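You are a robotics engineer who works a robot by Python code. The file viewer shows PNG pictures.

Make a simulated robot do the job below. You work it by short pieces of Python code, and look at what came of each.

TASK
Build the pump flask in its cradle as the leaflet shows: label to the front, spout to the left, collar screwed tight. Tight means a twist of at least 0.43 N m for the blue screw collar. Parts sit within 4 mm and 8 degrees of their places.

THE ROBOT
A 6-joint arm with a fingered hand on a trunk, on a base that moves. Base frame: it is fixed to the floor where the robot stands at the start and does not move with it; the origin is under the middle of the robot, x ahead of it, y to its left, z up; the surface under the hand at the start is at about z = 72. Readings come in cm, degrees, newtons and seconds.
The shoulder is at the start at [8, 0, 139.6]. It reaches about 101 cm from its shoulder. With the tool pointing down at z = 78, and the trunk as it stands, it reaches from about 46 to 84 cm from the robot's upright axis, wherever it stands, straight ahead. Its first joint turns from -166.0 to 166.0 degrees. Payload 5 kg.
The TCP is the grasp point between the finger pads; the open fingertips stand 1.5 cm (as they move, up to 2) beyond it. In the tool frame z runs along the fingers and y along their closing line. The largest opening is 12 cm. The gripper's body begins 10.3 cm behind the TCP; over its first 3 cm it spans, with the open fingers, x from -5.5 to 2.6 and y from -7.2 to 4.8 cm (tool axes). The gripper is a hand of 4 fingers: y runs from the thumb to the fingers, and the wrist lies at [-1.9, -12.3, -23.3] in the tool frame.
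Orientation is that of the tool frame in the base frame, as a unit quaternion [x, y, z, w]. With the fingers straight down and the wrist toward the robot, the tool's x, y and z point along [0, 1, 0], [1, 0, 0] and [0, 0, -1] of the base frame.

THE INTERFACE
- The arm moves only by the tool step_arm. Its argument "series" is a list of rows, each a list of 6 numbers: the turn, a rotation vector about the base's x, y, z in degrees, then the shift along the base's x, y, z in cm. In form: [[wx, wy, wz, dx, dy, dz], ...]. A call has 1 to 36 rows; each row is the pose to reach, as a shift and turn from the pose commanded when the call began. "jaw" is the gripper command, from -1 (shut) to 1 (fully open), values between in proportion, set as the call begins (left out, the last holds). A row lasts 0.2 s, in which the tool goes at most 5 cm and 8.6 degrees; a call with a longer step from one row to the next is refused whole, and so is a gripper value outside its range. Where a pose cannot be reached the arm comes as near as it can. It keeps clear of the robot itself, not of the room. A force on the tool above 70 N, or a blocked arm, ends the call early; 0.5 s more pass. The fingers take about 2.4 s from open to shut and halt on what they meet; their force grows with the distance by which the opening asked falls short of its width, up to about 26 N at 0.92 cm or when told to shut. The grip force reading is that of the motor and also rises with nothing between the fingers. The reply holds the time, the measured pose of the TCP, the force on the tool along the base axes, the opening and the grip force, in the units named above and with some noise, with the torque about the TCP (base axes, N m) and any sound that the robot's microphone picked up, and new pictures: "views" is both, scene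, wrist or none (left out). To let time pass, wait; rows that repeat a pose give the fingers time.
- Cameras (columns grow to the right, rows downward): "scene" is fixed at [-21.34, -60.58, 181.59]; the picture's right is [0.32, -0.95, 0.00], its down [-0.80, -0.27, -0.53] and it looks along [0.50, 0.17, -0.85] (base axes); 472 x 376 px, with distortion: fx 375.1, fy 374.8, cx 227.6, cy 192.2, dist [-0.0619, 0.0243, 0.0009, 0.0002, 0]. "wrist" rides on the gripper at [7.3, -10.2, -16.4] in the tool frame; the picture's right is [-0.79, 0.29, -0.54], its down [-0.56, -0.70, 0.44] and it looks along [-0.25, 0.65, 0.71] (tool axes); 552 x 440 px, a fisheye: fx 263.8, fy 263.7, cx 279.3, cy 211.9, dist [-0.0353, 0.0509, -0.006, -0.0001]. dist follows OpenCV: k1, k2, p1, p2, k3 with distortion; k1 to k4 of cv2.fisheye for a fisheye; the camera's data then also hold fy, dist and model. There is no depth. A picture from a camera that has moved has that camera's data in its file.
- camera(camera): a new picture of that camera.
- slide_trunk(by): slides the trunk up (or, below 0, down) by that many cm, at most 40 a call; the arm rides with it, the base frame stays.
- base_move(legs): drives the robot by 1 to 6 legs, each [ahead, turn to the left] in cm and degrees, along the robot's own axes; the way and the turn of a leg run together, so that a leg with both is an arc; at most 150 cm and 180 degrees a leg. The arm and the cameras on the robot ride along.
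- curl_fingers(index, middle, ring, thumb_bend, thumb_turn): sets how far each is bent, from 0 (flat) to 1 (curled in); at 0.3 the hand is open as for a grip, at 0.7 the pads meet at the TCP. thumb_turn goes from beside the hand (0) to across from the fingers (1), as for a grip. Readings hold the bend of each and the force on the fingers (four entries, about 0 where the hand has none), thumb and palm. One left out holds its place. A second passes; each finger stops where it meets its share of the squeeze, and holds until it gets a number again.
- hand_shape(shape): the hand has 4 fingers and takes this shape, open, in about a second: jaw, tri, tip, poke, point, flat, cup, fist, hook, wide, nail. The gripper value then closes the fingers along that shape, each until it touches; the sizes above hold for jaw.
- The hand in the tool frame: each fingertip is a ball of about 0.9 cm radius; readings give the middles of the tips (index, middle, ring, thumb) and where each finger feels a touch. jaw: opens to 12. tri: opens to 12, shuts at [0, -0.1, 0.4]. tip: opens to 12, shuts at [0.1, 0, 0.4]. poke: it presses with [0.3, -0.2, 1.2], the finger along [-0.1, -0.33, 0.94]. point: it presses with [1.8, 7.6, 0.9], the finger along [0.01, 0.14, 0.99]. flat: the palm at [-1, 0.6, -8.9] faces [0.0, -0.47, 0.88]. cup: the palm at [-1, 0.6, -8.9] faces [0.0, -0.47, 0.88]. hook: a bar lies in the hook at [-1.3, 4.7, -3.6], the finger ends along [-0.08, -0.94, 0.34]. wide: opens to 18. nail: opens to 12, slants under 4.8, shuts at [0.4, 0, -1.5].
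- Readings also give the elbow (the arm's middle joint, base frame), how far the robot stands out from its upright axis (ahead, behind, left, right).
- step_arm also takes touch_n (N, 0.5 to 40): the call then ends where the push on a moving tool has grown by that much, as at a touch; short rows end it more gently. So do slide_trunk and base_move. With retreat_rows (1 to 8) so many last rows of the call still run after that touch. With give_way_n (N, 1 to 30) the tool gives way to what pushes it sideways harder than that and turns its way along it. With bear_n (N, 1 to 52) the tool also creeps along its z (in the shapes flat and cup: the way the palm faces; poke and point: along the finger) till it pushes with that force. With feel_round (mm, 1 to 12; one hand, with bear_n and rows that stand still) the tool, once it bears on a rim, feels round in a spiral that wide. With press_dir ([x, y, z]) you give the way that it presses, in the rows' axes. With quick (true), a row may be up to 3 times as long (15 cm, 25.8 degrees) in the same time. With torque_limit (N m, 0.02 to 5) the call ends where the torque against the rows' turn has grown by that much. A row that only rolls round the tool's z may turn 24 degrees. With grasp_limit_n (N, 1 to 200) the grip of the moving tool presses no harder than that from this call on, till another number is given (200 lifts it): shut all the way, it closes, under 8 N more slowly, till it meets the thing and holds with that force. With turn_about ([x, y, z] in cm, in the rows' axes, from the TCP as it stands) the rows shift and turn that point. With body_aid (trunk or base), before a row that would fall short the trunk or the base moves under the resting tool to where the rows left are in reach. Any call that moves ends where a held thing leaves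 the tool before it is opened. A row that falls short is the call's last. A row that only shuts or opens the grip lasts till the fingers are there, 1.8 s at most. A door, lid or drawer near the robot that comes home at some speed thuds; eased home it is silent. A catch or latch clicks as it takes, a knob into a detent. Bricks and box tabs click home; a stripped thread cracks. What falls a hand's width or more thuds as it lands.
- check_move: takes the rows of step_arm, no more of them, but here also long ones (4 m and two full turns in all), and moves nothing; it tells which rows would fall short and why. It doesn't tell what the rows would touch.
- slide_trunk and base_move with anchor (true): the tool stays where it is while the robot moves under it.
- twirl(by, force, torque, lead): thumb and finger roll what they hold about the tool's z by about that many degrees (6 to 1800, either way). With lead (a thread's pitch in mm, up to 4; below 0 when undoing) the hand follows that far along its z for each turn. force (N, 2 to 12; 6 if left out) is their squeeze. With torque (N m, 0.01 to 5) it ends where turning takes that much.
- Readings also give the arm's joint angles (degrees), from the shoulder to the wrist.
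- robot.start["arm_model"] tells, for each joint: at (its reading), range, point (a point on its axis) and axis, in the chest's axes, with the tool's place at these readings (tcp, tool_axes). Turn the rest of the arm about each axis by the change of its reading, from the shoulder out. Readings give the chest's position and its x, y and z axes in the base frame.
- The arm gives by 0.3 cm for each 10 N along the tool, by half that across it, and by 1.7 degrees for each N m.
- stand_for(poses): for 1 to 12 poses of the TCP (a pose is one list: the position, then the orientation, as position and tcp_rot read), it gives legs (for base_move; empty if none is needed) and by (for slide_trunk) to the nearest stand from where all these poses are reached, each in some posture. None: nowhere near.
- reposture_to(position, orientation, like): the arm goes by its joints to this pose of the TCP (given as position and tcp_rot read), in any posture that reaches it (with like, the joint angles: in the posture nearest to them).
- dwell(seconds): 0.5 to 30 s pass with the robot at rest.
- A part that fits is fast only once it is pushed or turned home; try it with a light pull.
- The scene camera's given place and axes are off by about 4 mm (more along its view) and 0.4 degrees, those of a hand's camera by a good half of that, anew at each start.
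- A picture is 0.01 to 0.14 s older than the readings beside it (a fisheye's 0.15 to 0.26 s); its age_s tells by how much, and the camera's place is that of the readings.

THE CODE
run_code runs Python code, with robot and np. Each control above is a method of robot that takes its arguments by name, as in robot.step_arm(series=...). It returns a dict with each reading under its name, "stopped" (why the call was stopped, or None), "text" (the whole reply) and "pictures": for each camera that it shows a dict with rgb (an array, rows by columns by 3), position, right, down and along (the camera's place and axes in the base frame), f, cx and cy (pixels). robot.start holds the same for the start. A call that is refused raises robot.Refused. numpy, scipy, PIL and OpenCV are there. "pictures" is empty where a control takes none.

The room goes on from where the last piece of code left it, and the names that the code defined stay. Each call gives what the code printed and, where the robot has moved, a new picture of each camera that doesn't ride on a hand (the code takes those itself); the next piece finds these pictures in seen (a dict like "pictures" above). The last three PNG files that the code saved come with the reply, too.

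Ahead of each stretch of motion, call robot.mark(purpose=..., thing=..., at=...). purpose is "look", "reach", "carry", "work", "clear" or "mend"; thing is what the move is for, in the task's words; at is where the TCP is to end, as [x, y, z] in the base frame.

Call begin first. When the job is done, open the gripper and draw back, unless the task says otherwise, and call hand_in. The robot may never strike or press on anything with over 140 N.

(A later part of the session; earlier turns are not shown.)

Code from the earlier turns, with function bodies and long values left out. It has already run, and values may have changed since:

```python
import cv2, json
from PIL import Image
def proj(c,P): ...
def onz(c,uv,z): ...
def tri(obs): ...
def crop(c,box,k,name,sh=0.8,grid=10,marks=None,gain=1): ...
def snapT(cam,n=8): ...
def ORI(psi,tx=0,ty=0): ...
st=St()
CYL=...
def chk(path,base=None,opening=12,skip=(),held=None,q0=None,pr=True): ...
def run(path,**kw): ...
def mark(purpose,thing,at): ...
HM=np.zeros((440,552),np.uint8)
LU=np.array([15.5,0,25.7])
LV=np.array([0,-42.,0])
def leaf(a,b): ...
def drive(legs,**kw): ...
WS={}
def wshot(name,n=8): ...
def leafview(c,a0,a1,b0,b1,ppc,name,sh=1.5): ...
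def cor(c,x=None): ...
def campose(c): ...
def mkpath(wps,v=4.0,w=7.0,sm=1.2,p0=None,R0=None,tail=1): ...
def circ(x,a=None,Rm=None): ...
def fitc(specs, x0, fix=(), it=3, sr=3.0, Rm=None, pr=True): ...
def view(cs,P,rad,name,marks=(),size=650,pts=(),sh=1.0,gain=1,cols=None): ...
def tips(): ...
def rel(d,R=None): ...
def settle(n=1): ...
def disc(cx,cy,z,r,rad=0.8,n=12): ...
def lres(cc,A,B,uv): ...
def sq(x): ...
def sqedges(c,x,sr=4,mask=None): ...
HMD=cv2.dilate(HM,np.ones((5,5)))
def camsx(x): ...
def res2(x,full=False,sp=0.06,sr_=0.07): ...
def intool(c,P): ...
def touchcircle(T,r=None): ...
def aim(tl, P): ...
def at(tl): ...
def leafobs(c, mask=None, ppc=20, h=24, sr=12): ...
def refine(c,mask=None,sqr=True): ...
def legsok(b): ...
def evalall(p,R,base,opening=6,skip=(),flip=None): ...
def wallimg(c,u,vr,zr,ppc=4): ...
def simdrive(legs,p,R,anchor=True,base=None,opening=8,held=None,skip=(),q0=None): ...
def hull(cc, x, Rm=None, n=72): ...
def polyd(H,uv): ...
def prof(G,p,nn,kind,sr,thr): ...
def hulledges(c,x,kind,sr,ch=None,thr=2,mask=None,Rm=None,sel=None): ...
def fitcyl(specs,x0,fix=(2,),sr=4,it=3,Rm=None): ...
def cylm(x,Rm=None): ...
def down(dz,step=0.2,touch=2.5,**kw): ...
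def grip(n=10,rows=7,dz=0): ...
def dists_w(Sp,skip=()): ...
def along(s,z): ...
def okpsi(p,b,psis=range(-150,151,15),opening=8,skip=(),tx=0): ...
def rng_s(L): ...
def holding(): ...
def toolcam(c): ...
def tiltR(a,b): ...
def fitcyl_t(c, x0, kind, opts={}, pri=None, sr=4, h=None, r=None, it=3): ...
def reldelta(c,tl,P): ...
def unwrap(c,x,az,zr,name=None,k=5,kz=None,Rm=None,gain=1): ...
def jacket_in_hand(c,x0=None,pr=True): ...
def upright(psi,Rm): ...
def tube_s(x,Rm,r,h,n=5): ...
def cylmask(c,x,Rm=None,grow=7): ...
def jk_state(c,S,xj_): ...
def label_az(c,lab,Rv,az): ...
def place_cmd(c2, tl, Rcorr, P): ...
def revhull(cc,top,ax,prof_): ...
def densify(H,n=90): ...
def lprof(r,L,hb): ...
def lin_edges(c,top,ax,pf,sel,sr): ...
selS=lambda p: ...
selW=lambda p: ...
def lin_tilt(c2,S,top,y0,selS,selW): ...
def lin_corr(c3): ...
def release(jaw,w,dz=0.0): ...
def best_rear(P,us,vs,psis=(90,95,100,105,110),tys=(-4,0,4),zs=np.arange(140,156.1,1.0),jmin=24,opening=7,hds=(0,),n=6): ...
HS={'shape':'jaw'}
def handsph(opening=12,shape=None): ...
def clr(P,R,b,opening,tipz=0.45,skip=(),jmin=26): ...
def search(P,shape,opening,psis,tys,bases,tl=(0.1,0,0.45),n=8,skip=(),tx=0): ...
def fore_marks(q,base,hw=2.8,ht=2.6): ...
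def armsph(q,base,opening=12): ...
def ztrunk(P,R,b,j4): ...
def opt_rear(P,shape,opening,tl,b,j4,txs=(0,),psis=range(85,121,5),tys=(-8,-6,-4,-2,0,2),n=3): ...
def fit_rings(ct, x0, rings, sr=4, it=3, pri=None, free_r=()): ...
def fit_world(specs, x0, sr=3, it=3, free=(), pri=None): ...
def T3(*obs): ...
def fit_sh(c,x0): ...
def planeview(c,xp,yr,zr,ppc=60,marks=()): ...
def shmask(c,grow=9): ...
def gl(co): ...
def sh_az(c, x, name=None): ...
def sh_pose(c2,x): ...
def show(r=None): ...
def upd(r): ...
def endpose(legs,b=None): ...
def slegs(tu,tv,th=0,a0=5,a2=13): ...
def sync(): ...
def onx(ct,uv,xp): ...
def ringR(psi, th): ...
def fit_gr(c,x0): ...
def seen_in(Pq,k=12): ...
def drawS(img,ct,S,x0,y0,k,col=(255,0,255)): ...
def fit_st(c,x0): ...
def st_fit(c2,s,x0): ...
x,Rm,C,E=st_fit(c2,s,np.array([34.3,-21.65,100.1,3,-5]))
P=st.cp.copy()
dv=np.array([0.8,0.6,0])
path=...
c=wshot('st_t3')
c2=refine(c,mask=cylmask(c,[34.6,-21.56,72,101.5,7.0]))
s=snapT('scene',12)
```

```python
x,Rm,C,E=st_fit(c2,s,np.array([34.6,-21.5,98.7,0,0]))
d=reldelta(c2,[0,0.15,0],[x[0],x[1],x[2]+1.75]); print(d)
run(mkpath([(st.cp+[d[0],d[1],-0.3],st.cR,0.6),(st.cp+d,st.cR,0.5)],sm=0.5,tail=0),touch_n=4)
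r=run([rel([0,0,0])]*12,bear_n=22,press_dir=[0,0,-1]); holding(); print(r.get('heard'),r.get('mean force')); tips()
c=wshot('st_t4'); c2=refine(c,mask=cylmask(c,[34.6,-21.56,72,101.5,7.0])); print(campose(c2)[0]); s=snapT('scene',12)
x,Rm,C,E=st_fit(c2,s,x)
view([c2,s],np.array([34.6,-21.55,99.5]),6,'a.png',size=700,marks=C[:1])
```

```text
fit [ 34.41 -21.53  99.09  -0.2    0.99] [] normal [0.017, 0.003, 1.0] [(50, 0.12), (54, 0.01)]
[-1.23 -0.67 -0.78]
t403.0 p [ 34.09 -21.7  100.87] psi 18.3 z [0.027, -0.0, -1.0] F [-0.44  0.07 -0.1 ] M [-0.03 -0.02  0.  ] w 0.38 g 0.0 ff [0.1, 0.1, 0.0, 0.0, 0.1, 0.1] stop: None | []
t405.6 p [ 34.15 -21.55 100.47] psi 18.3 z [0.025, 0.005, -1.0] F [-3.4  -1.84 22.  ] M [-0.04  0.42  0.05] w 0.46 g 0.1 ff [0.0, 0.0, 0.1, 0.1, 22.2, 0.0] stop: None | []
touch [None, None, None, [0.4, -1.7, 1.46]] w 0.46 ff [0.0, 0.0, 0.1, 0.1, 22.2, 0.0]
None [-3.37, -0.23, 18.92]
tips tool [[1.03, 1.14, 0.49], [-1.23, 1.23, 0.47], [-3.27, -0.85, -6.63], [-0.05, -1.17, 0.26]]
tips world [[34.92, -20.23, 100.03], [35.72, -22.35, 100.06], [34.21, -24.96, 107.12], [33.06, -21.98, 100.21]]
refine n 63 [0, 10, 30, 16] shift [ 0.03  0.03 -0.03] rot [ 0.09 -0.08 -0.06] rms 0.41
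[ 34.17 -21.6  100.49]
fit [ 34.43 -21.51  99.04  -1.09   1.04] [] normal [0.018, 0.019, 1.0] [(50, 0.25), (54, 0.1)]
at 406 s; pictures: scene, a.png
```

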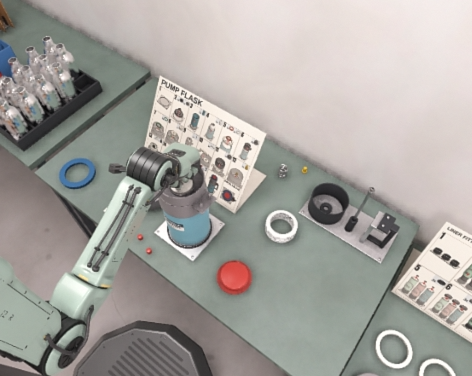

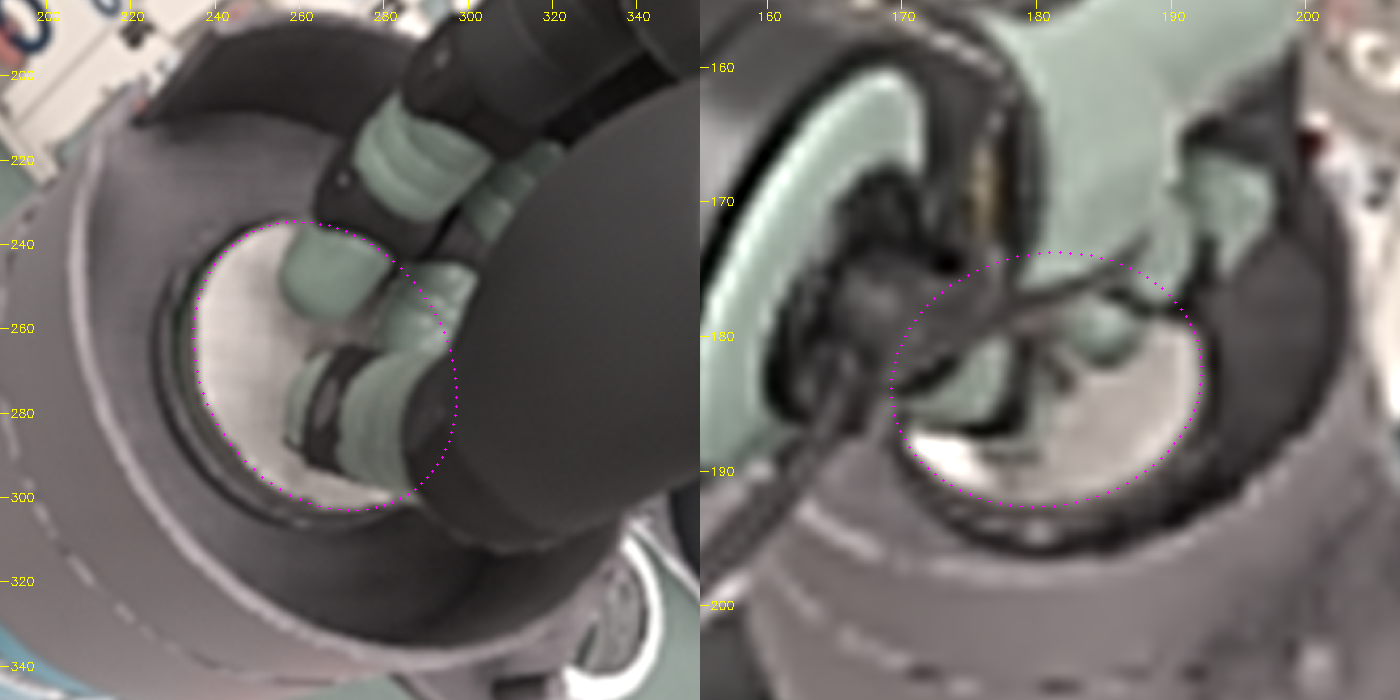

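```python
c3=refine(WS['st_t3'],mask=cylmask(WS['st_t3'],[34.6,-21.56,72,101.5,7.0]))
def radprof(c,cx,cy,z,az,rr=(2.4,4.4),k=200):
    a,r_=np.meshgrid(np.radians(np.arange(az[0],az[1],0.25)),np.arange(rr[0],rr[1],1/k))
    uv=proj(cor(c),np.stack([cx+r_*np.cos(a),cy+r_*np.sin(a),np.full_like(a,z)],-1)).astype(np.float32)
    return cv2.remap(c['rgb'].astype(np.float32),uv[...,0],uv[...,1],cv2.INTER_CUBIC)
o=radprof(c3,34.45,-21.52,99.04,(130,190),(2.6,4.8))
pr=o.mean(1)
for i in range(0,len(pr),16): print(round(2.6+i/200,2),pr[i].round(0))
view([c3,c2],np.array([32.2,-20.5,98.5]),2.2,'a.png',size=650,gain=1.8)
view([WS['pad_c3'],WS['pad_g2'],WS['gr_h'],WS['gr_g']],np.array([73.9,-9.35,72.3]),4,'b.png',size=550,gain=1.5,marks=[circ([73.9,-9.35,72.0,3.1],np.arange(0,360,10)),circ([73.9,-9.35,72.6,3.1],np.arange(0,360,5))])
```

```text
refine n 53 [0, 8, 30, 16] shift [-0.04 -0.05  0.02] rot [ 0.15 -0.11  0.03] rms 0.58
2.6 [243. 234. 228.]
2.68 [243. 234. 229.]
2.76 [244. 235. 230.]
2.84 [242. 233. 228.]
2.92 [226. 217. 212.]
3.0 [186. 177. 173.]
3.08 [134. 126. 122.]
3.16 [97. 91. 87.]
3.24 [83. 78. 76.]
3.32 [78. 74. 72.]
3.4 [82. 78. 76.]
3.48 [93. 89. 89.]
3.56 [98. 93. 94.]
3.64 [88. 82. 84.]
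3.72 [73. 67. 69.]
3.8 [70. 64. 66.]
3.88 [84. 79. 81.]
3.96 [101.  95.  97.]
4.04 [110. 103. 106.]
4.12 [114. 106. 109.]
4.2 [116. 108. 111.]
4.28 [118. 110. 113.]
4.36 [120. 113. 115.]
4.44 [122. 115. 117.]
4.52 [124. 116. 119.]
4.6 [125. 117. 120.]
4.68 [126. 117. 120.]
4.76 [126. 118. 121.]
at 406 s; pictures: a.png, b.png
```

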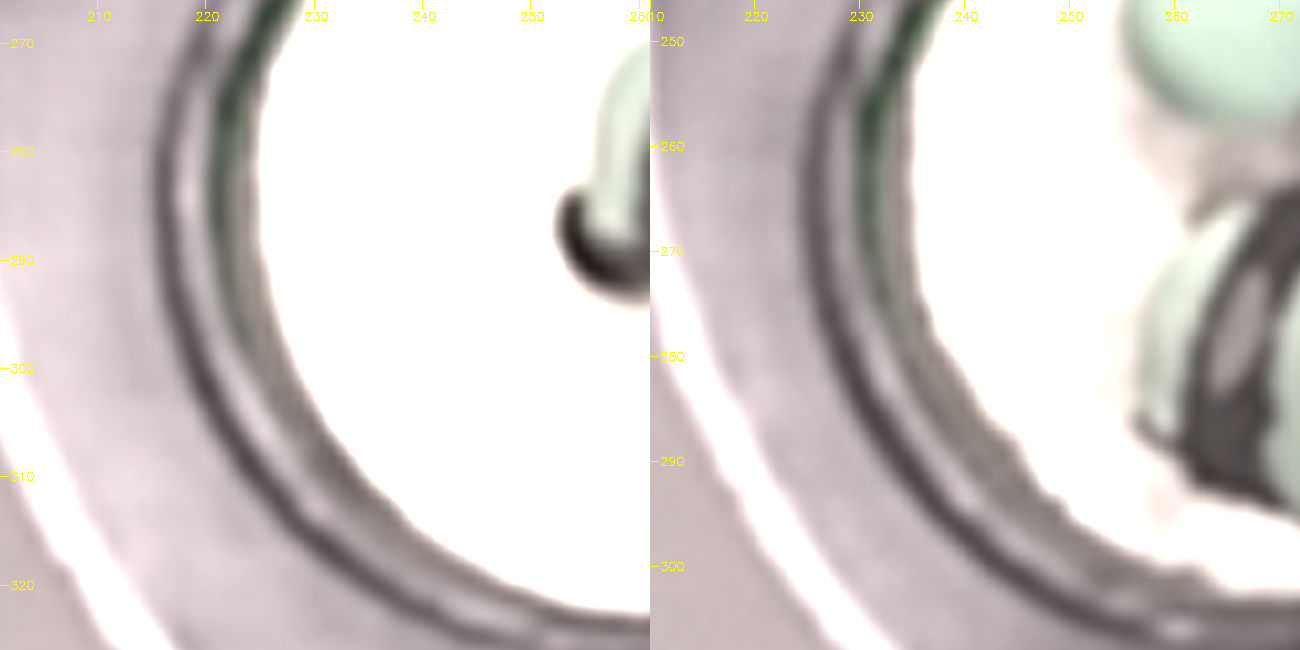

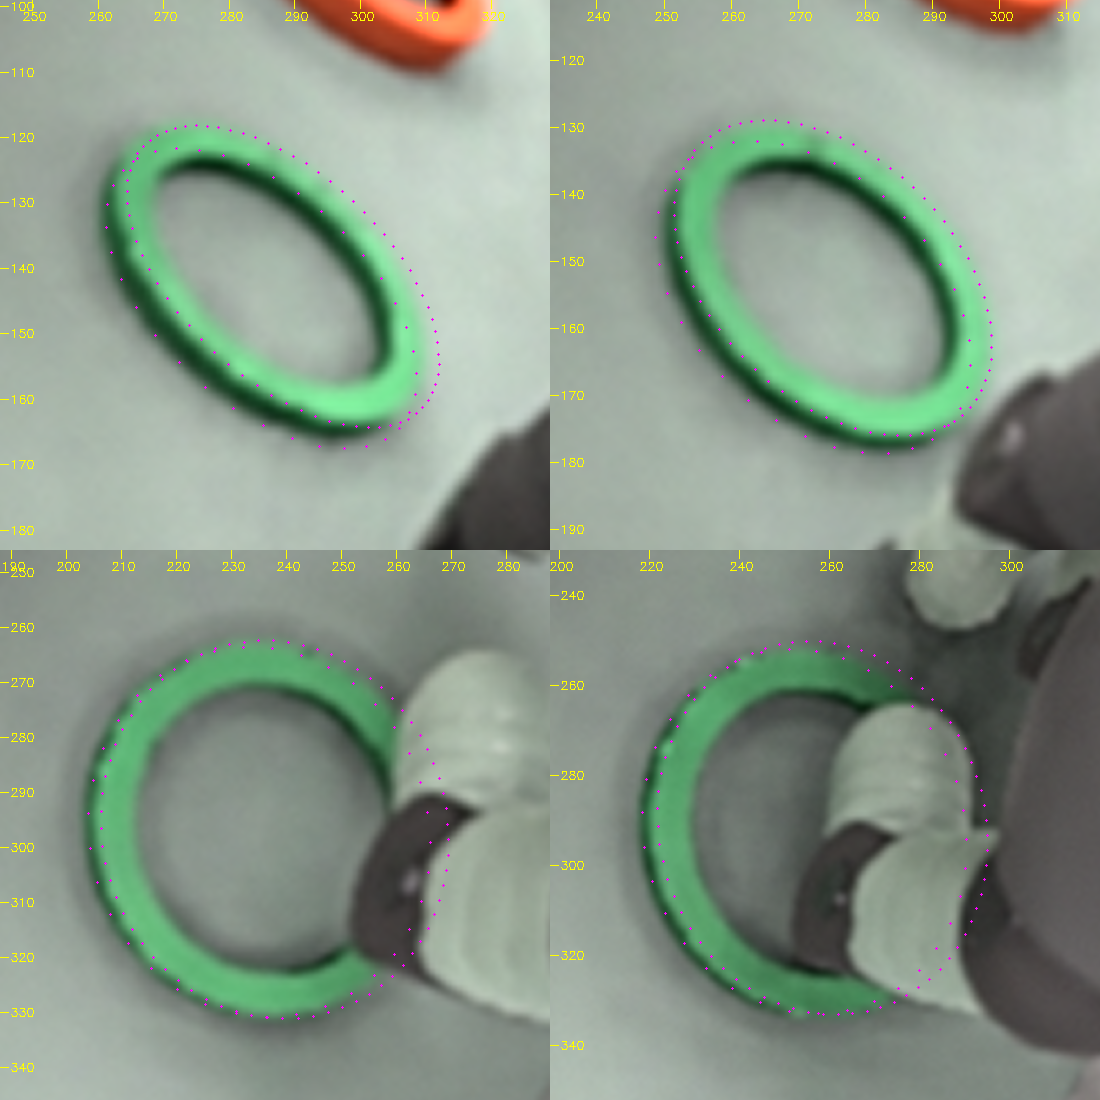

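```python
run([rel([0,0,z]) for z in (0.25,0.5,0.62,0.62,0.62)]); print(st.r.get('mean force'))
Fz=st.r['mean force'][2]; up=np.clip((Fz-2.5)*0.03,-0.1,0.4)
P=st.cp+[0,0,up]; dv=np.array([0.94,0.34,0])
path=[(P+dv*a,st.cR) for a in (0,0.1,0.2,0.3,0.4,0.5,0.55,0.55,0.55)]
r=run(path); holding(); print(st.r.get('mean force'))
c=wshot('st_t5'); c2=refine(c,mask=cylmask(c,[34.6,-21.56,72,101.5,7.0])); print(campose(c2)[0]); s=snapT('scene',12)
x,Rm,C,E=st_fit(c2,s,x)
xr,Er=fitc([(c2,'l+',(110,250))],[34.6,-21.55,101.48,6.33],fix=(2,3),sr=3)
view([c2,s],np.array([34.6,-21.55,99.5]),5,'a.png',size=700,marks=C[:1],gain=1.3)
```

```text
t406.9 p [ 34.16 -21.68 100.49] psi 18.3 z [0.024, 0.003, -1.0] F [-0.76  0.07  8.5 ] M [-0.02  0.16  0.  ] w 0.52 g 0.0 ff [0.0, 0.1, 0.0, 0.0, 8.8, 0.0] stop: None | []
[-1.26, -0.05, 8.76]
t409.1 p [ 34.67 -21.36 100.52] psi 18.2 z [0.028, 0.002, -1.0] F [-1.02 -0.44  6.  ] M [-0.02  0.11  0.05] w 0.4 g 0.1 ff [0.1, 0.1, 0.0, 0.0, 5.6, 0.1] stop: None | []
touch [None, None, None, [0.44, -1.6, 1.49]] w 0.4 ff [0.1, 0.1, 0.0, 0.0, 5.6, 0.1]
[-1.43, -0.42, 5.88]
refine n 51 [0, 9, 30, 17] shift [ 0.04 -0.01 -0.07] rot [ 0.13 -0.1  -0.02] rms 0.54
[ 34.63 -21.43 100.52]
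fit [ 34.42 -21.55  99.08  -0.48   0.76] [] normal [0.013, 0.008, 1.0] [(50, 0.12), (54, 0.12)]
circle [34.629, -21.456, 101.48, 6.33] [(35, 0.26)]
at 409 s; pictures: scene, a.png
```

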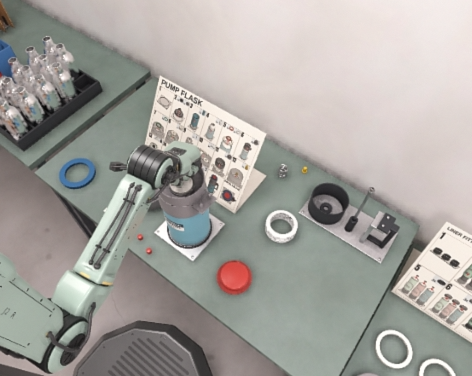

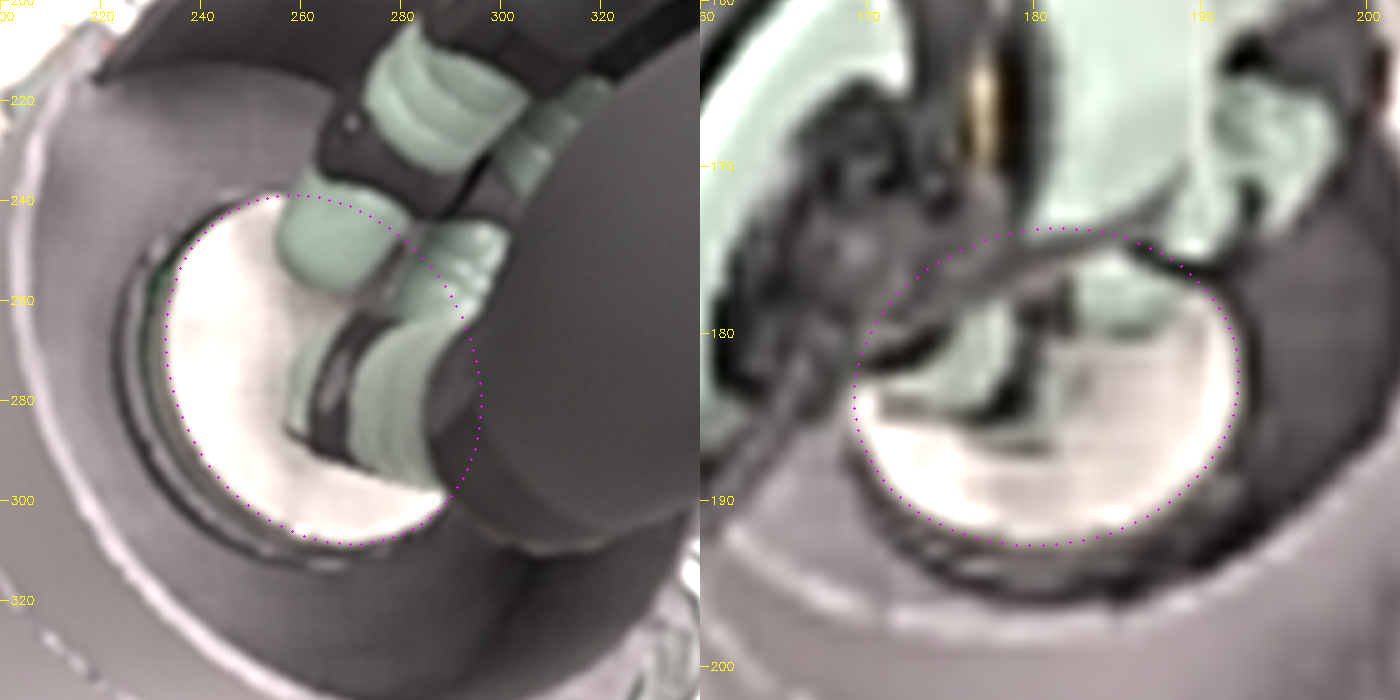

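```python
Pq=np.array([65.6,-62.6,95.5]); print(seen_in(Pq,16)); Pq2=np.array([67,-62.6,80]); print(seen_in(Pq2,10))
view([WS[n] for n in ['ln_h','ln_c','jk_h','or_up']],Pq,4,'a.png',size=550)
view([WS[n] for n in ['ln_h','sh_p','gr_p']]+[s],np.array([66.5,-62.6,84]),15,'b.png',size=650)
```

```text
[(25, 'ln_c', 40, 117), (26, 'ln_l', 44, 116), (27, 'ln_h', 46, 116), (47, 'L2', -3, 124), (47, 'L2b', -3, 124), (63, 'gr_p3', 15, 137), (63, 'gr_p4', 15, 138), (63, 'gr_r', 15, 138), (64, 'gr_p2', 16, 138), (65, 'plate_cr', -1, 128), (65, 'plate_set', -5, 128), (66, 'jk_p2', 13, 125), (66, 'jk_p3', 11, 125), (66, 'plate_done', 4, 129), (66, 'sh_p', 25, 138), (67, 'gr_p', 22, 134)]
[(55, 'over2', 46, 127), (56, 'over1', 45, 127), (62, 'or_up', 40, 108), (70, 'gr_p2', 28, 138), (70, 'gr_p3', 27, 138), (70, 'gr_p4', 27, 138), (70, 'gr_r', 27, 139), (73, 'st_t5', 30, 135), (74, 'st_p', 32, 135), (74, 'st_p2', 31, 135)]
at 409 s; pictures: a.png, b.png
```

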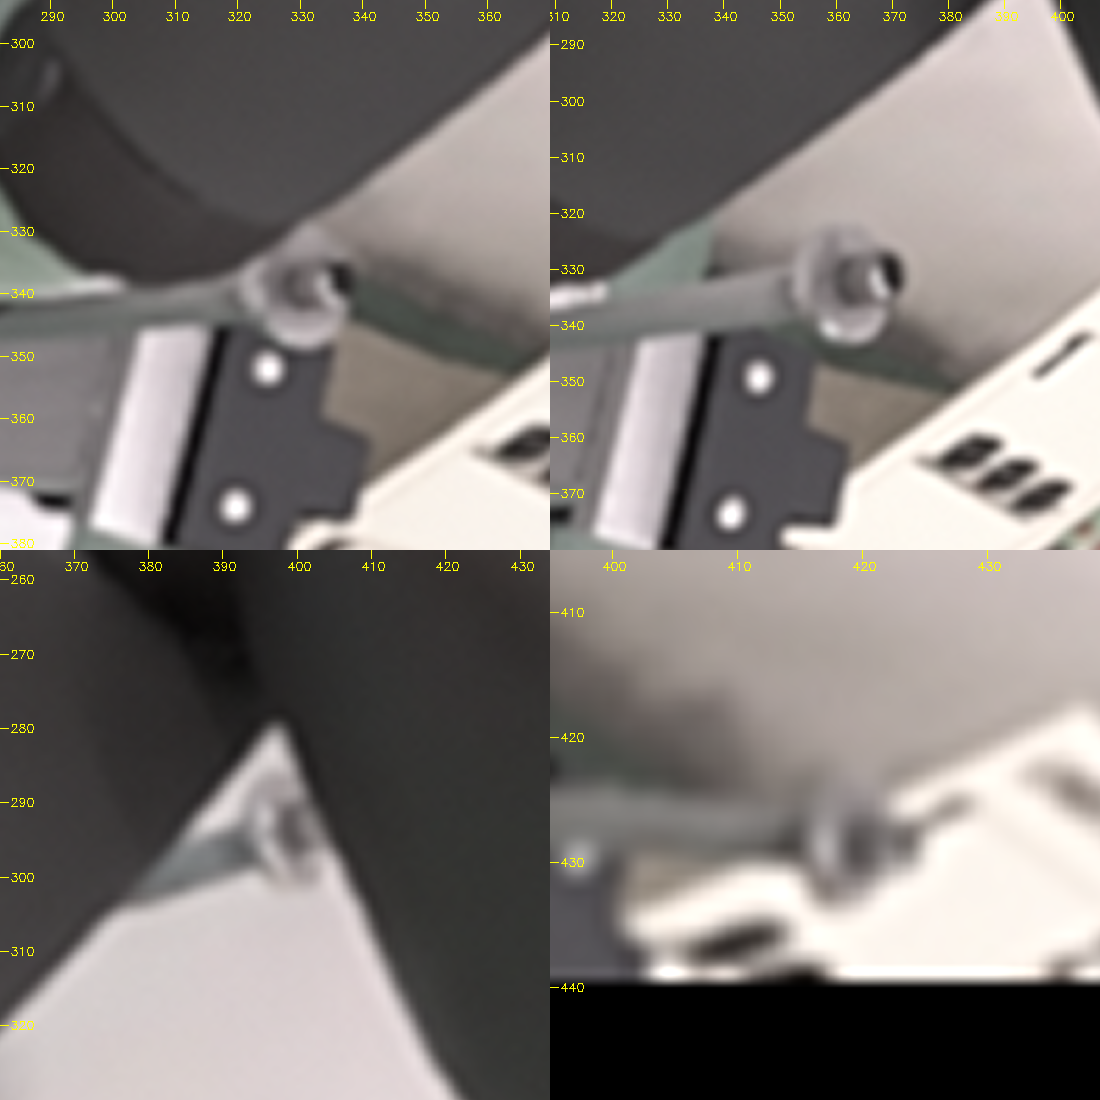

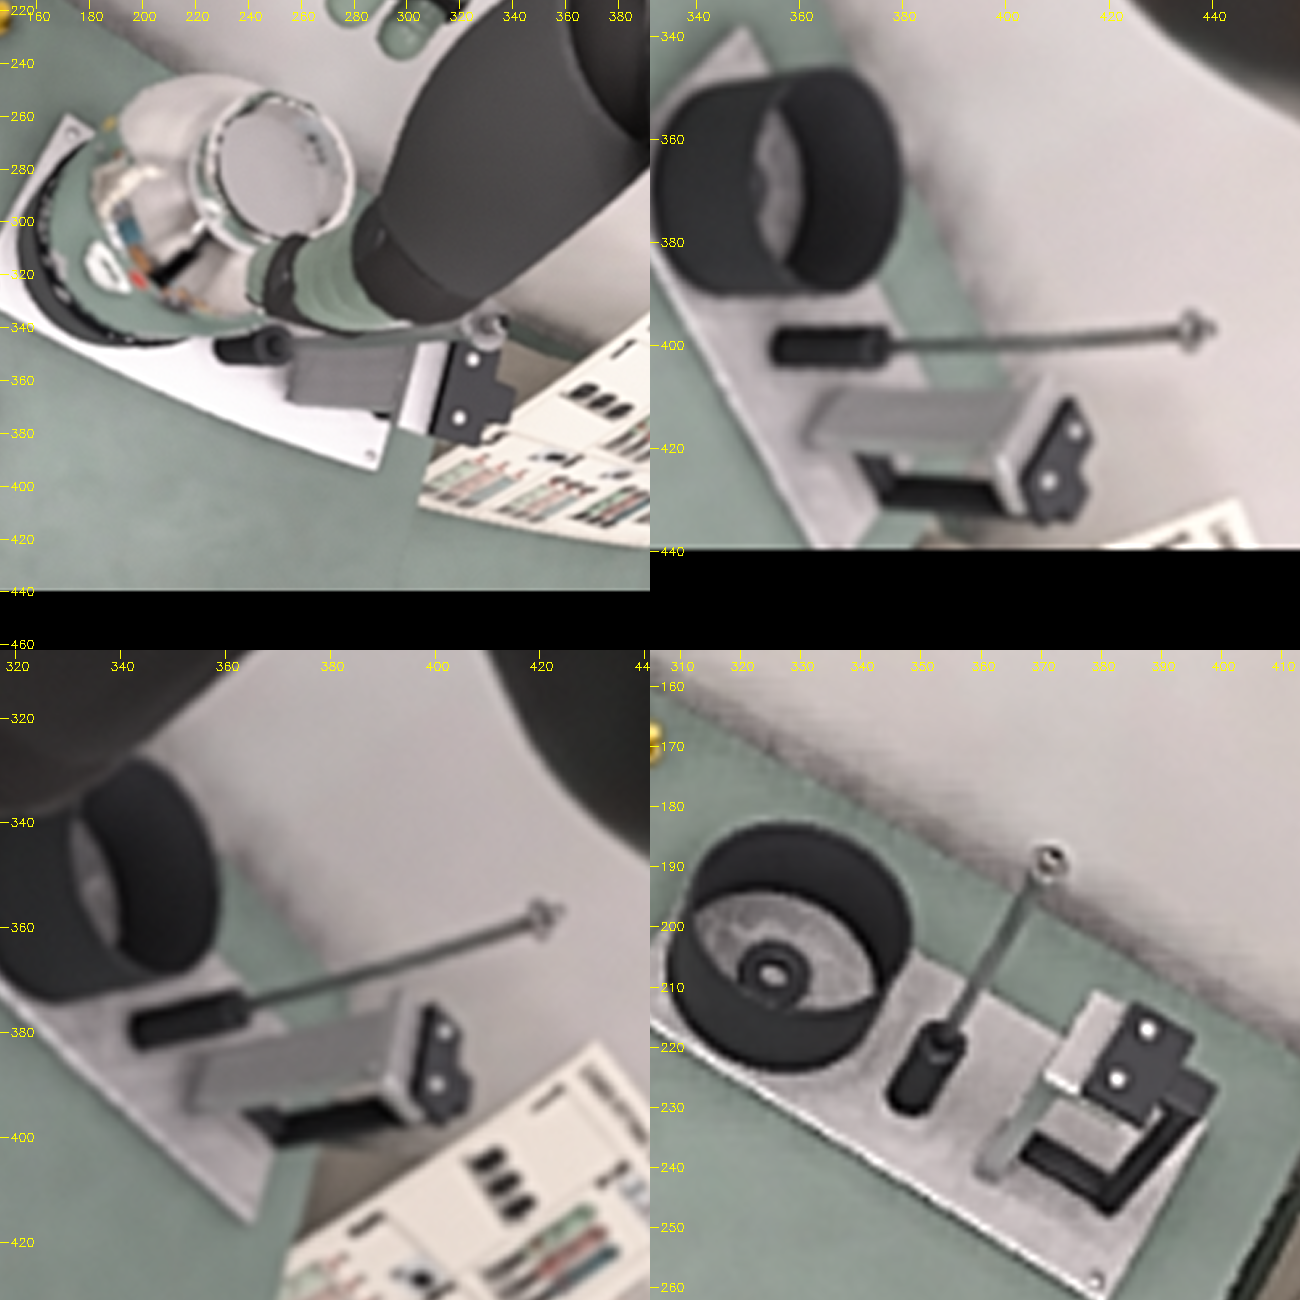

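```python
def T3(*obs): 
    P,e=tri([(cor(c),np.array(uv,float)) for c,uv in obs]); print(P.round(2),e); return P
Ft=T3((WS['ln_c'],(362,332.8)),(WS['ln_h'],(329.5,339.3)),(WS['sh_p'],(436,397.2)),(WS['gr_p'],(420.3,358)),(s,(371.4,189.5)))
Tt=T3((WS['ln_c'],(369.3,330.8)),(WS['ln_h'],(336,337.5)),(WS['sh_p'],(440.3,396.8)),(WS['gr_p'],(424.3,356.8)),(s,(372.2,188)))
Ht=T3((WS['sh_p'],(375,400)),(WS['gr_p'],(362.5,375.3)),(s,(353.7,219)))
Hb=T3((WS['sh_p'],(356.5,400.6)),(WS['gr_p'],(344,380)),(s,(348.2,228)))
Tm=T3((WS['sh_p'],(380,400.2)),(WS['gr_p'],(367,374.3)),(s,(355.6,215.5)))
print('lean',(Ft-Ht)/np.linalg.norm(Ft-Ht))
view([WS['L2'],WS['L2b'],WS['plate_cr'],WS['plate_done']],Ft,3.5,'a.png',size=500,marks=[Ft,Tt,circ(np.r_[Ft,0.9],np.arange(0,360,30))])
o=[leafview(WS['L1'],0.33,0.84,0.28,0.62,70,None)]
Image.fromarray(o[0]).save('b.png')
```

```text
[ 65.56 -62.68  95.79] [1.67, 1.04, 0.95, 1.21, 0.59]
[ 65.53 -62.64  96.77] [0.92, 0.22, 0.76, 1.06, 0.15]
[ 65.78 -62.74  78.58] [0.85, 0.76, 0.04]
[ 65.65 -62.77  72.35] [1.01, 0.58, 0.34]
[ 65.89 -62.76  80.15] [1.28, 0.1, 0.97]
lean [-0.01  0.    1.  ]
at 409 s; pictures: a.png, b.png
```

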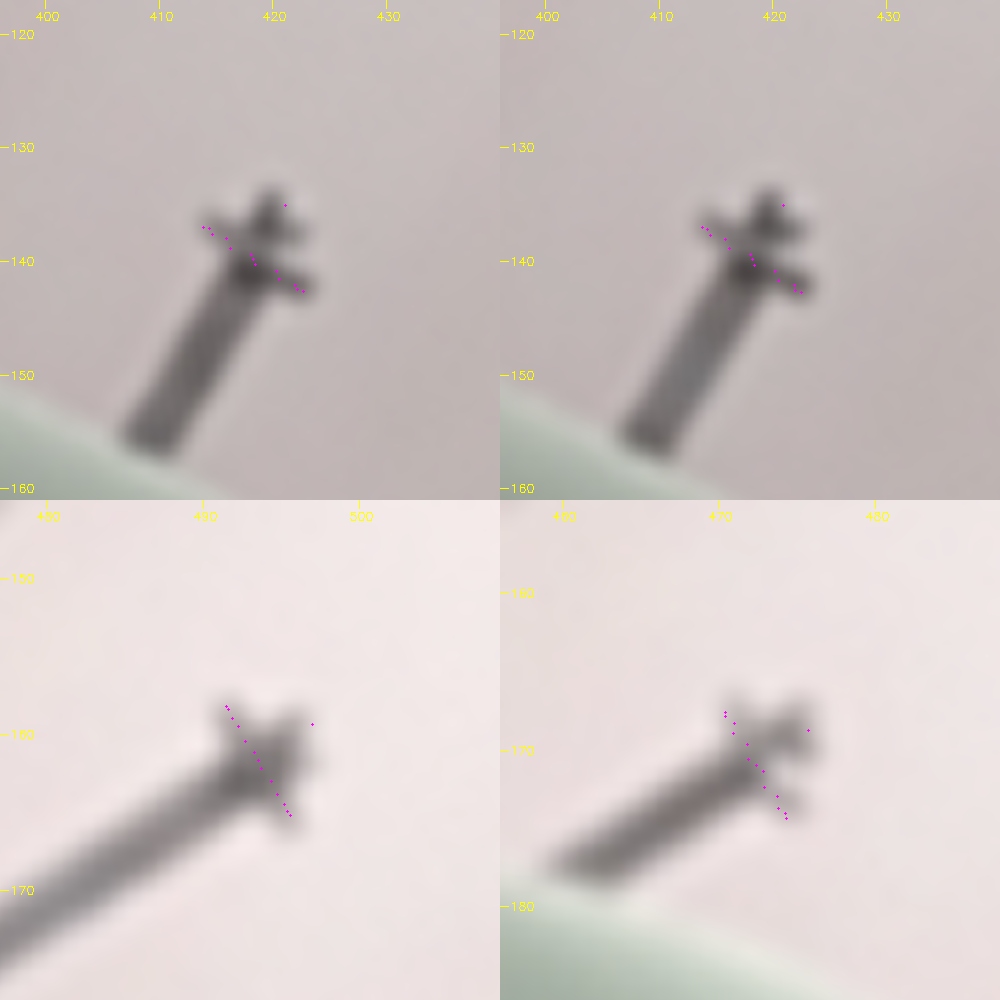

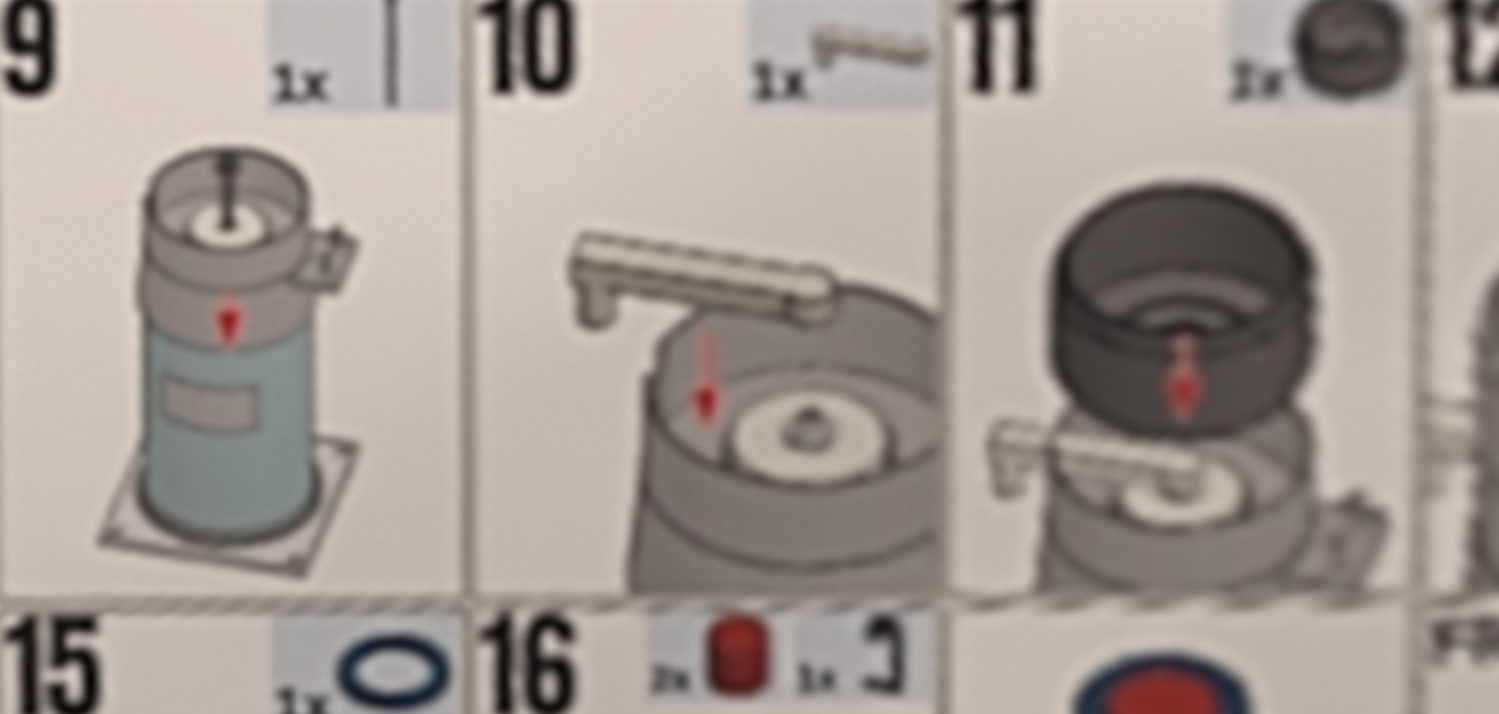

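```python
HS['shape']='tri'; CYL.pop('stopper',None); CYL['tube']=[65.6,-62.7,1.2,96.8]
print('insert')
for bu in (-15,-22,-28,-34,-40):
  for ps in (0,10,20):
    o=[]
    for z in (126,123,100.5):
        e=evalall(np.array([34.55,-21.5,z]),ORI(ps),np.array([bu,-32,0,155.8]),2,skip=('flask',)); o.append((int(e[0]['q'][3]),int(e[0]['q'][5])) if e else None)
    print(bu,ps,o)
print('pick')
for bu in (-15.2,-10,-5):
  for zt in (155.8,150):
    o=[]
    for ps in (-40,-20,0):
        e=evalall(np.array([65.6,-62.7,96.1]),ORI(ps),np.array([bu,-32,0,zt]),4,skip=('tube',)); o.append((ps,int(e[0]['q'][3]),int(e[0]['q'][5]),e[0]['arm'],e[0]['ak']) if e else None)
    print(bu,zt,o)
```

```text
insert
-15 0 [None, None, (120, -76)]
-15 10 [None, None, (120, -74)]
-15 20 [None, None, (120, -75)]
-22 0 [None, (131, -114), (111, -75)]
-22 10 [None, (131, -113), (111, -74)]
-22 20 [None, (130, -113), (110, -75)]
-28 0 [(122, -113), (121, -109), (101, -73)]
-28 10 [(121, -113), (120, -108), (101, -72)]
-28 20 [(120, -113), (119, -108), (100, -73)]
-34 0 [(110, -107), (109, -103), (90, -70)]
-34 10 [(110, -107), (109, -103), (89, -69)]
-34 20 [(108, -107), (107, -103), (88, -70)]
-40 0 [(97, -101), (96, -97), (77, -65)]
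-40 10 [(97, -100), (96, -96), (76, -65)]
-40 20 [(95, -100), (94, -96), (74, -65)]
pick
-15.2 155.8 [None, None, None]
-15.2 150 [(-40, 36, -51, 21.8, 'bracket'), (-20, 35, -48, 23.4, 'bracket'), None]
-10 155.8 [(-40, 46, -50, 21.6, 'bracket'), (-20, 45, -47, 23.1, 'bracket'), (0, 33, -48, 24.2, 'wall')]
-10 150 [(-40, 58, -60, 16.9, 'bracket'), (-20, 57, -58, 18.5, 'bracket'), (0, 49, -60, 21.4, 'bracket')]
-5 155.8 [(-40, 63, -56, 18.0, 'bracket'), (-20, 61, -55, 19.4, 'bracket'), (0, 54, -58, 22.0, 'bracket')]
-5 150 [(-40, 72, -66, 13.9, 'bracket'), (-20, 71, -65, 15.2, 'bracket'), (0, 65, -67, 17.3, 'bracket')]
at 409 s; pictures: none, as the robot has not moved
```

```python
ims=[]
for n in ['sh_h','sh_h2']:
    cc=cor(WS[n]); mk=[circ([-31,-32,0,34]),circ([-31,-32,30,34],np.arange(0,360,12))]
    ims.append(crop(cc,(270,200,530,440),3,None,marks=mk,grid=20,gain=1.4))
Image.fromarray(np.hstack(ims)).save('a.png')
cc=cor(WS['sh_h'])
for uv in [(380,290),(395,302),(410,335),(360,362),(417,357),(337,360)]: print(uv,onz(cc,np.array(uv,float),0).round(0))
```

```text
(380, 290) [-114.  -42.    0.]
(395, 302) [-127.  -28.    0.]
(410, 335) [-131.    2.    0.]
(360, 362) [-68.  -9.  -0.]
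(417, 357) [-131.   21.    0.]
(337, 360) [-52. -19.   0.]
at 409 s; pictures: a.png
```

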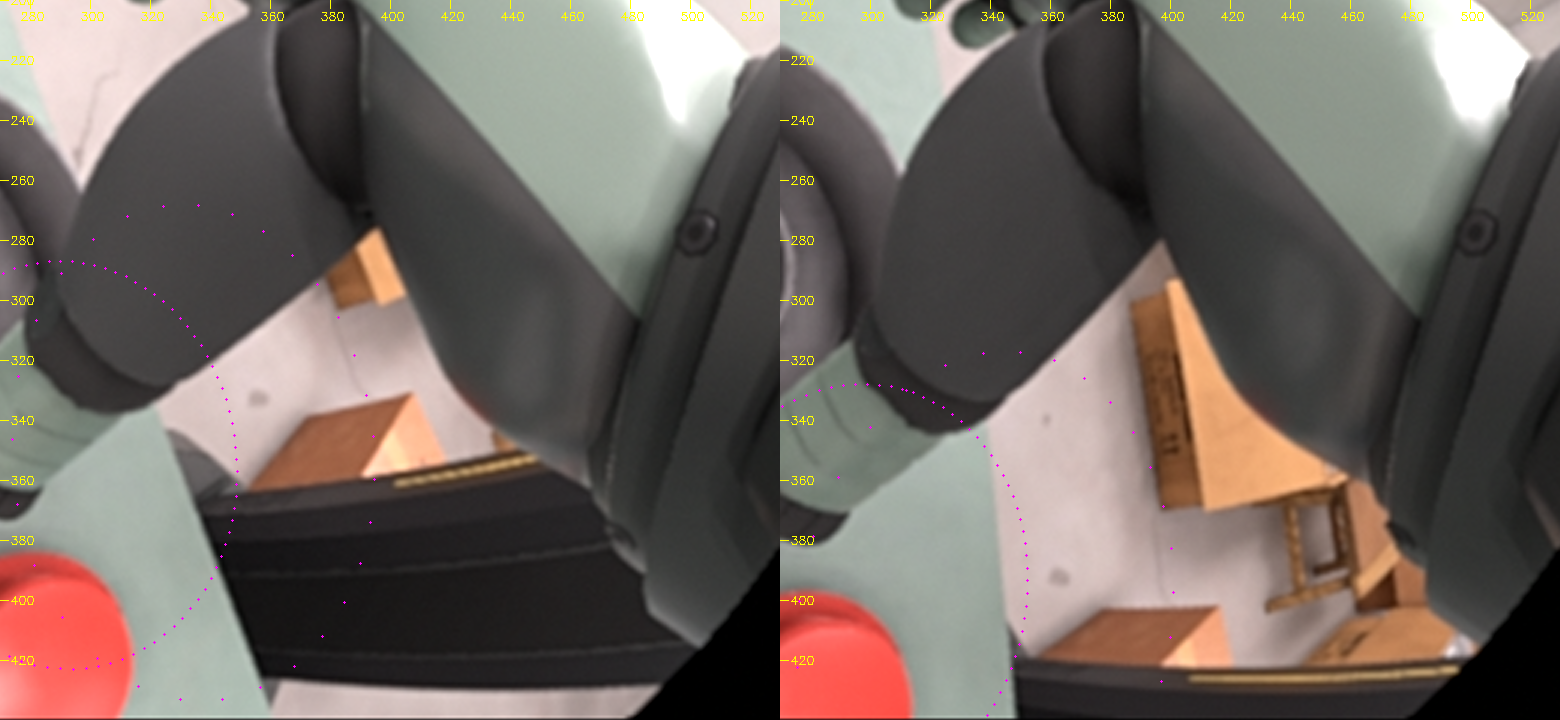

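```python
mark('clear','stopper',[44.8,-28.8,105])
run([rel([0,0,0.3]),rel([0,0,0.9])]); sync()
mark('reach','riser tube',[65.6,-62.7,96])
path=mkpath([(st.cp+[0,0,4.2],ORI(14),1.5),(np.array([44.8,-28.8,105]),ORI(0),3)],sm=1.0,tail=3); chk(path,opening=1)
run(path)
c=wshot('st_done'); s=snapT('scene',16); c2=refine(c,mask=cylmask(c,[34.6,-21.56,72,101.5,7.0]))
print(cor(c2)['position'])
xr,Er=fitc([(c2,'l+',[(100,440)],dict(mask=HM))],[34.6,-21.5,101.48,6.33],fix=(2,),sr=3)
xf,Ef=fitc([(c2,'e-',(0,360))],[34.5,-21.5,99.0,3.04],fix=(2,),sr=3)
xq,Eq=fitc([(c2,'l+',(0,360))],[34.6,-21.5,98.1,3.3],fix=(2,),sr=1.5)
view([c2,s],np.array([34.6,-21.55,99]),5,'a.png',size=700,gain=1.4)
```

```text
t410.0 p [ 34.62 -21.26 101.16] psi 18.2 z [0.028, 0.002, -1.0] F [ 0.03 -0.41 -0.1 ] M [0.01 0.03 0.  ] w 0.54 g 0.0 ff [0.0, 0.0, 0.0, 0.0, 0.0, 0.1] stop: None | []
rows 14 bad [] col 5.4 maxdq 3.0 qend [ -2.   6.   0. 112.  -1. -81.   2.] 
   [(('hand', 'flask'), (-0.9, 0)), (('hand', 'bracket'), (4.3, 0)), (('hand', 'leaflet'), (15.7, 13)), (('arm', 'flask'), (19.0, 13)), (('arm', 'bracket'), (21.7, 13))]
t412.9 p [ 44.9  -29.11 104.87] psi 0.0 z [-0.004, 0.005, -1.0] F [-0.1  -0.35  0.6 ] M [-0.04  0.02  0.  ] w 0.55 g 0.1 ff [0.0, 0.1, 0.0, 0.0, 0.0, 0.0] stop: None | []
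refine n 101 [0, 0, 0, 0] shift [-0.01  0.02  0.04] rot [ 0.06 -0.06  0.13] rms 0.53
[ 34.61 -21.83 121.52]
circle [34.518, -21.466, 101.48, 6.308] [(85, 0.12)]
circle [34.464, -21.568, 99.0, 3.01] [(90, 0.12)]
circle [34.656, -21.452, 98.1, 3.231] [(58, 0.32)]
at 413 s; pictures: scene, a.png
```

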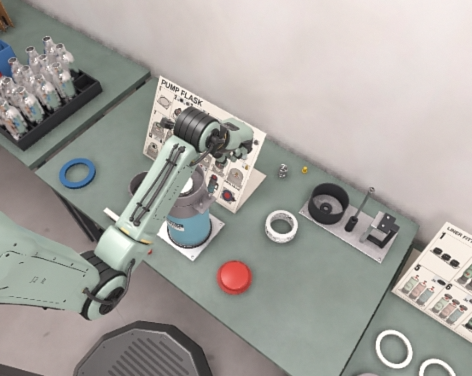

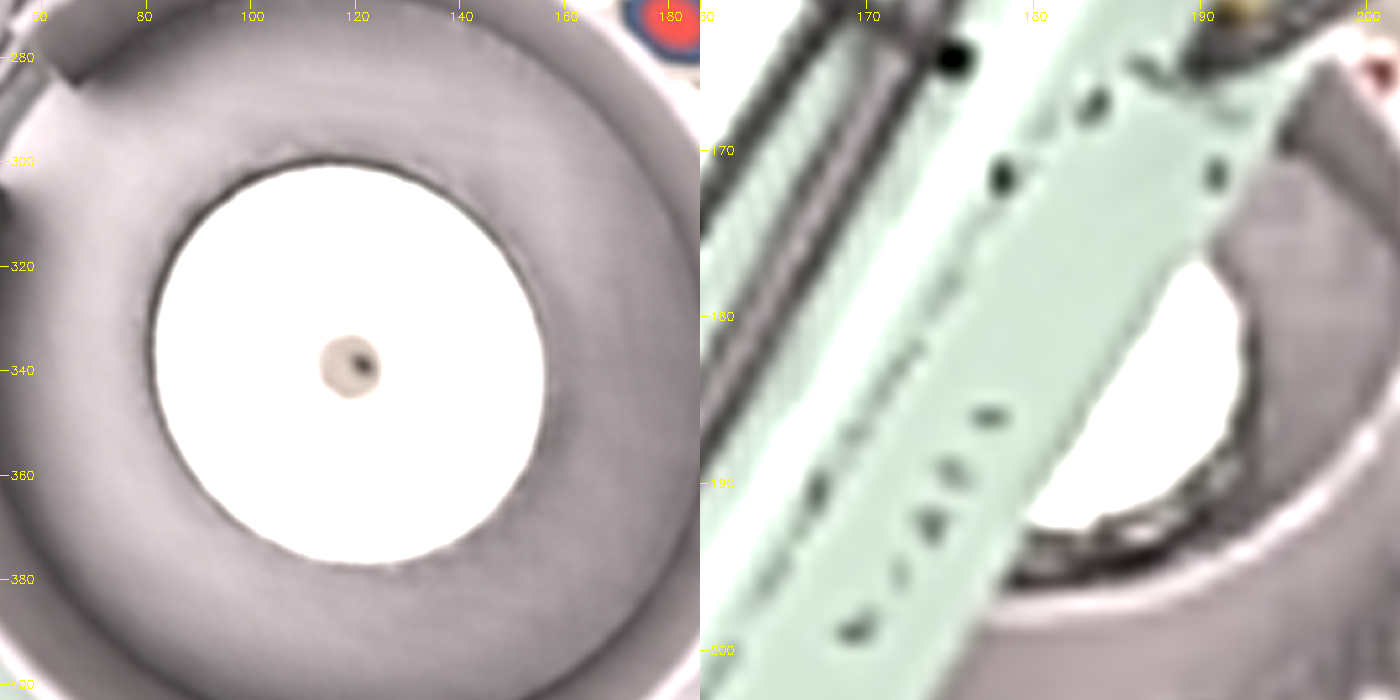

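```python
Pp=leaf(0.585,0.42); L=[]
for n,c_ in WS.items():
    cc=cor(c_); uv=proj(cc,Pp)
    if 30<uv[0]<520 and 30<uv[1]<410 and not HMD[int(uv[1]),int(uv[0])]:
        J=np.array([proj(cc,Pp+LV/42*0.1)-uv,proj(cc,Pp+LU/30*0.1)-uv])*10
        L.append((round(float(np.linalg.svd(J)[1].min()),1),n))
print(sorted(L)[::-1][:6])
o=leafview(WS['L1'],0.49,0.665,0.30,0.53,160,'a.png',sh=1.5); print(o.shape)
```

```text
[(10.9, 'L1'), (8.8, 'plate_set'), (8.5, 'plate_cr'), (7.6, 'plate_done'), (7.6, 'pad_p2'), (7.5, 'pad_set')]
(1104, 1176, 3)
at 413 s; pictures: a.png
```

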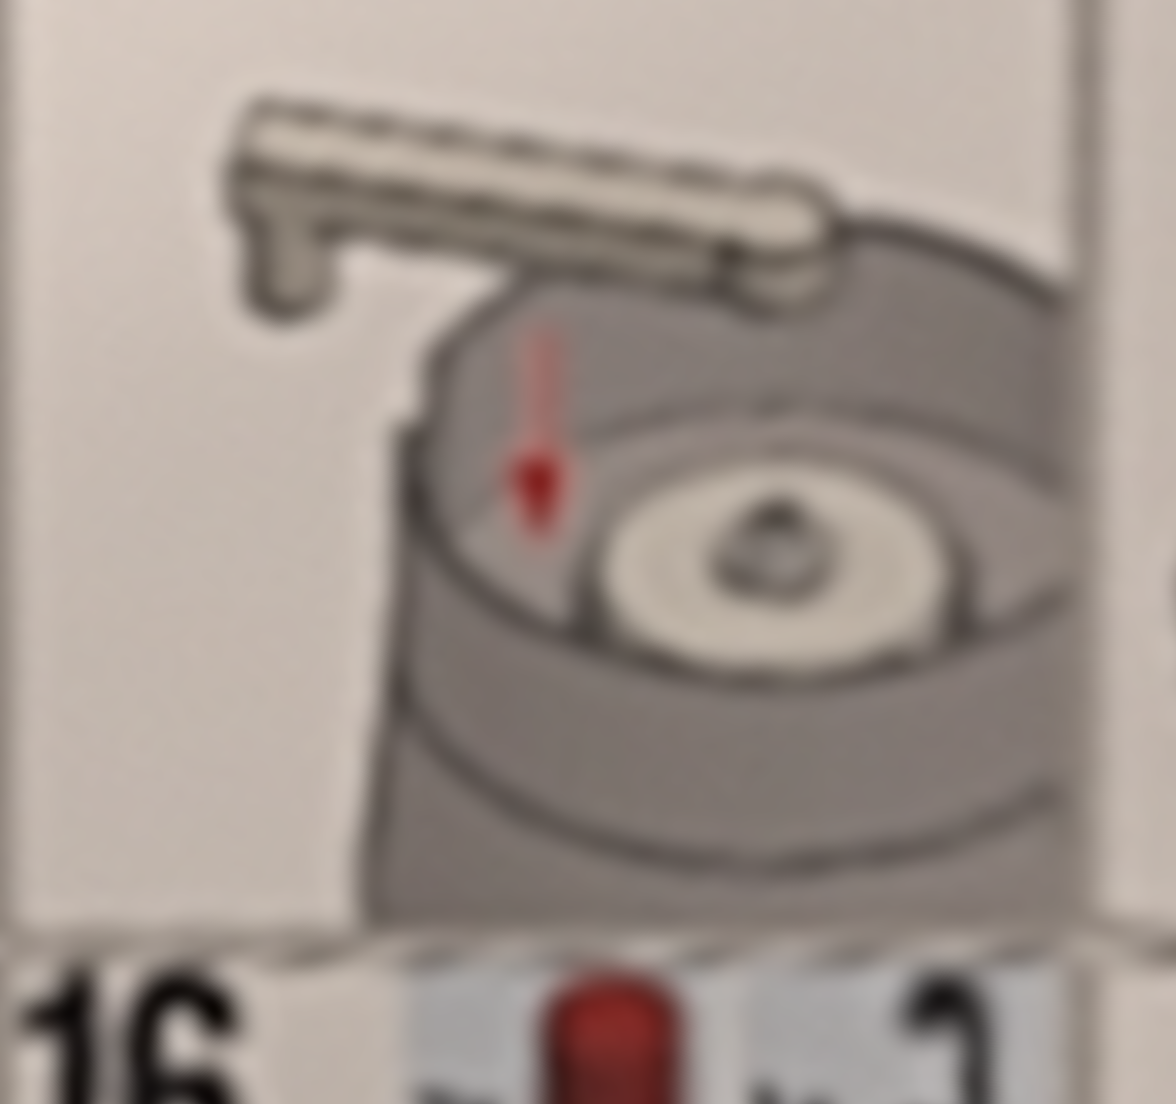

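```python
drive([[6.5,0]])
Rg=ORI(-22,0)
path=mkpath([(np.array([60,-52,104]),ORI(-15),3.5),(np.array([65.55,-62.65,100.0]),Rg,2.5)],sm=1.1,tail=3)
e=chk(path,opening=4); assert not e['bad']
run(path,jaw=-0.42); tips()
c=wshot('tb_h'); s=snapT('scene',16)
view([c,s],np.array([65.55,-62.65,96]),3.5,'a.png',size=700,marks=[Tt,circ(np.r_[Ft,0.97],np.arange(0,360,20))])
```

```text
t414.5 p [ 51.45 -29.   104.95] psi 0.0 z [-0.004, 0.005, -1.0] F [0.54 0.28 0.5 ] M [-0.01 -0.04  0.02] w 0.55 g 0.1 ff [0.0, 0.1, 0.0, 0.0, 0.0, 0.1] stop: None | []
base [ -8.9  -32.02   0.7  155.76]
rows 19 bad [] col 6.5 maxdq 5.7 qend [ 28.  36.   0.  58.   4. -57.  -6.] 
   [(('hand', 'tube'), (2.3, 13)), (('hand', 'leaflet'), (7.8, 2)), (('hand', 'flask'), (8.8, 0)), (('hand', 'wall'), (10.5, 15)), (('hand', 'bracket'), (11.2, 0))]
t418.4 p [ 65.5  -62.72 100.17] psi -22.1 z [0.003, -0.0, -1.0] F [ 0.21 -0.98  0.6 ] M [0.02 0.03 0.  ] w 3.45 g 0.1 ff [0.0, 0.1, 0.0, 0.0, 0.0, 0.0] stop: None | []
tips tool [[1.11, 2.58, 0.44], [-1.19, 2.6, 0.38], [-3.27, -0.85, -6.63], [0.02, -2.7, 0.26]]
tips world [[68.31, -62.65, 99.7], [67.47, -64.79, 99.76], [63.47, -65.42, 106.76], [63.01, -61.68, 99.87]]
at 418 s; pictures: scene, a.png
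```

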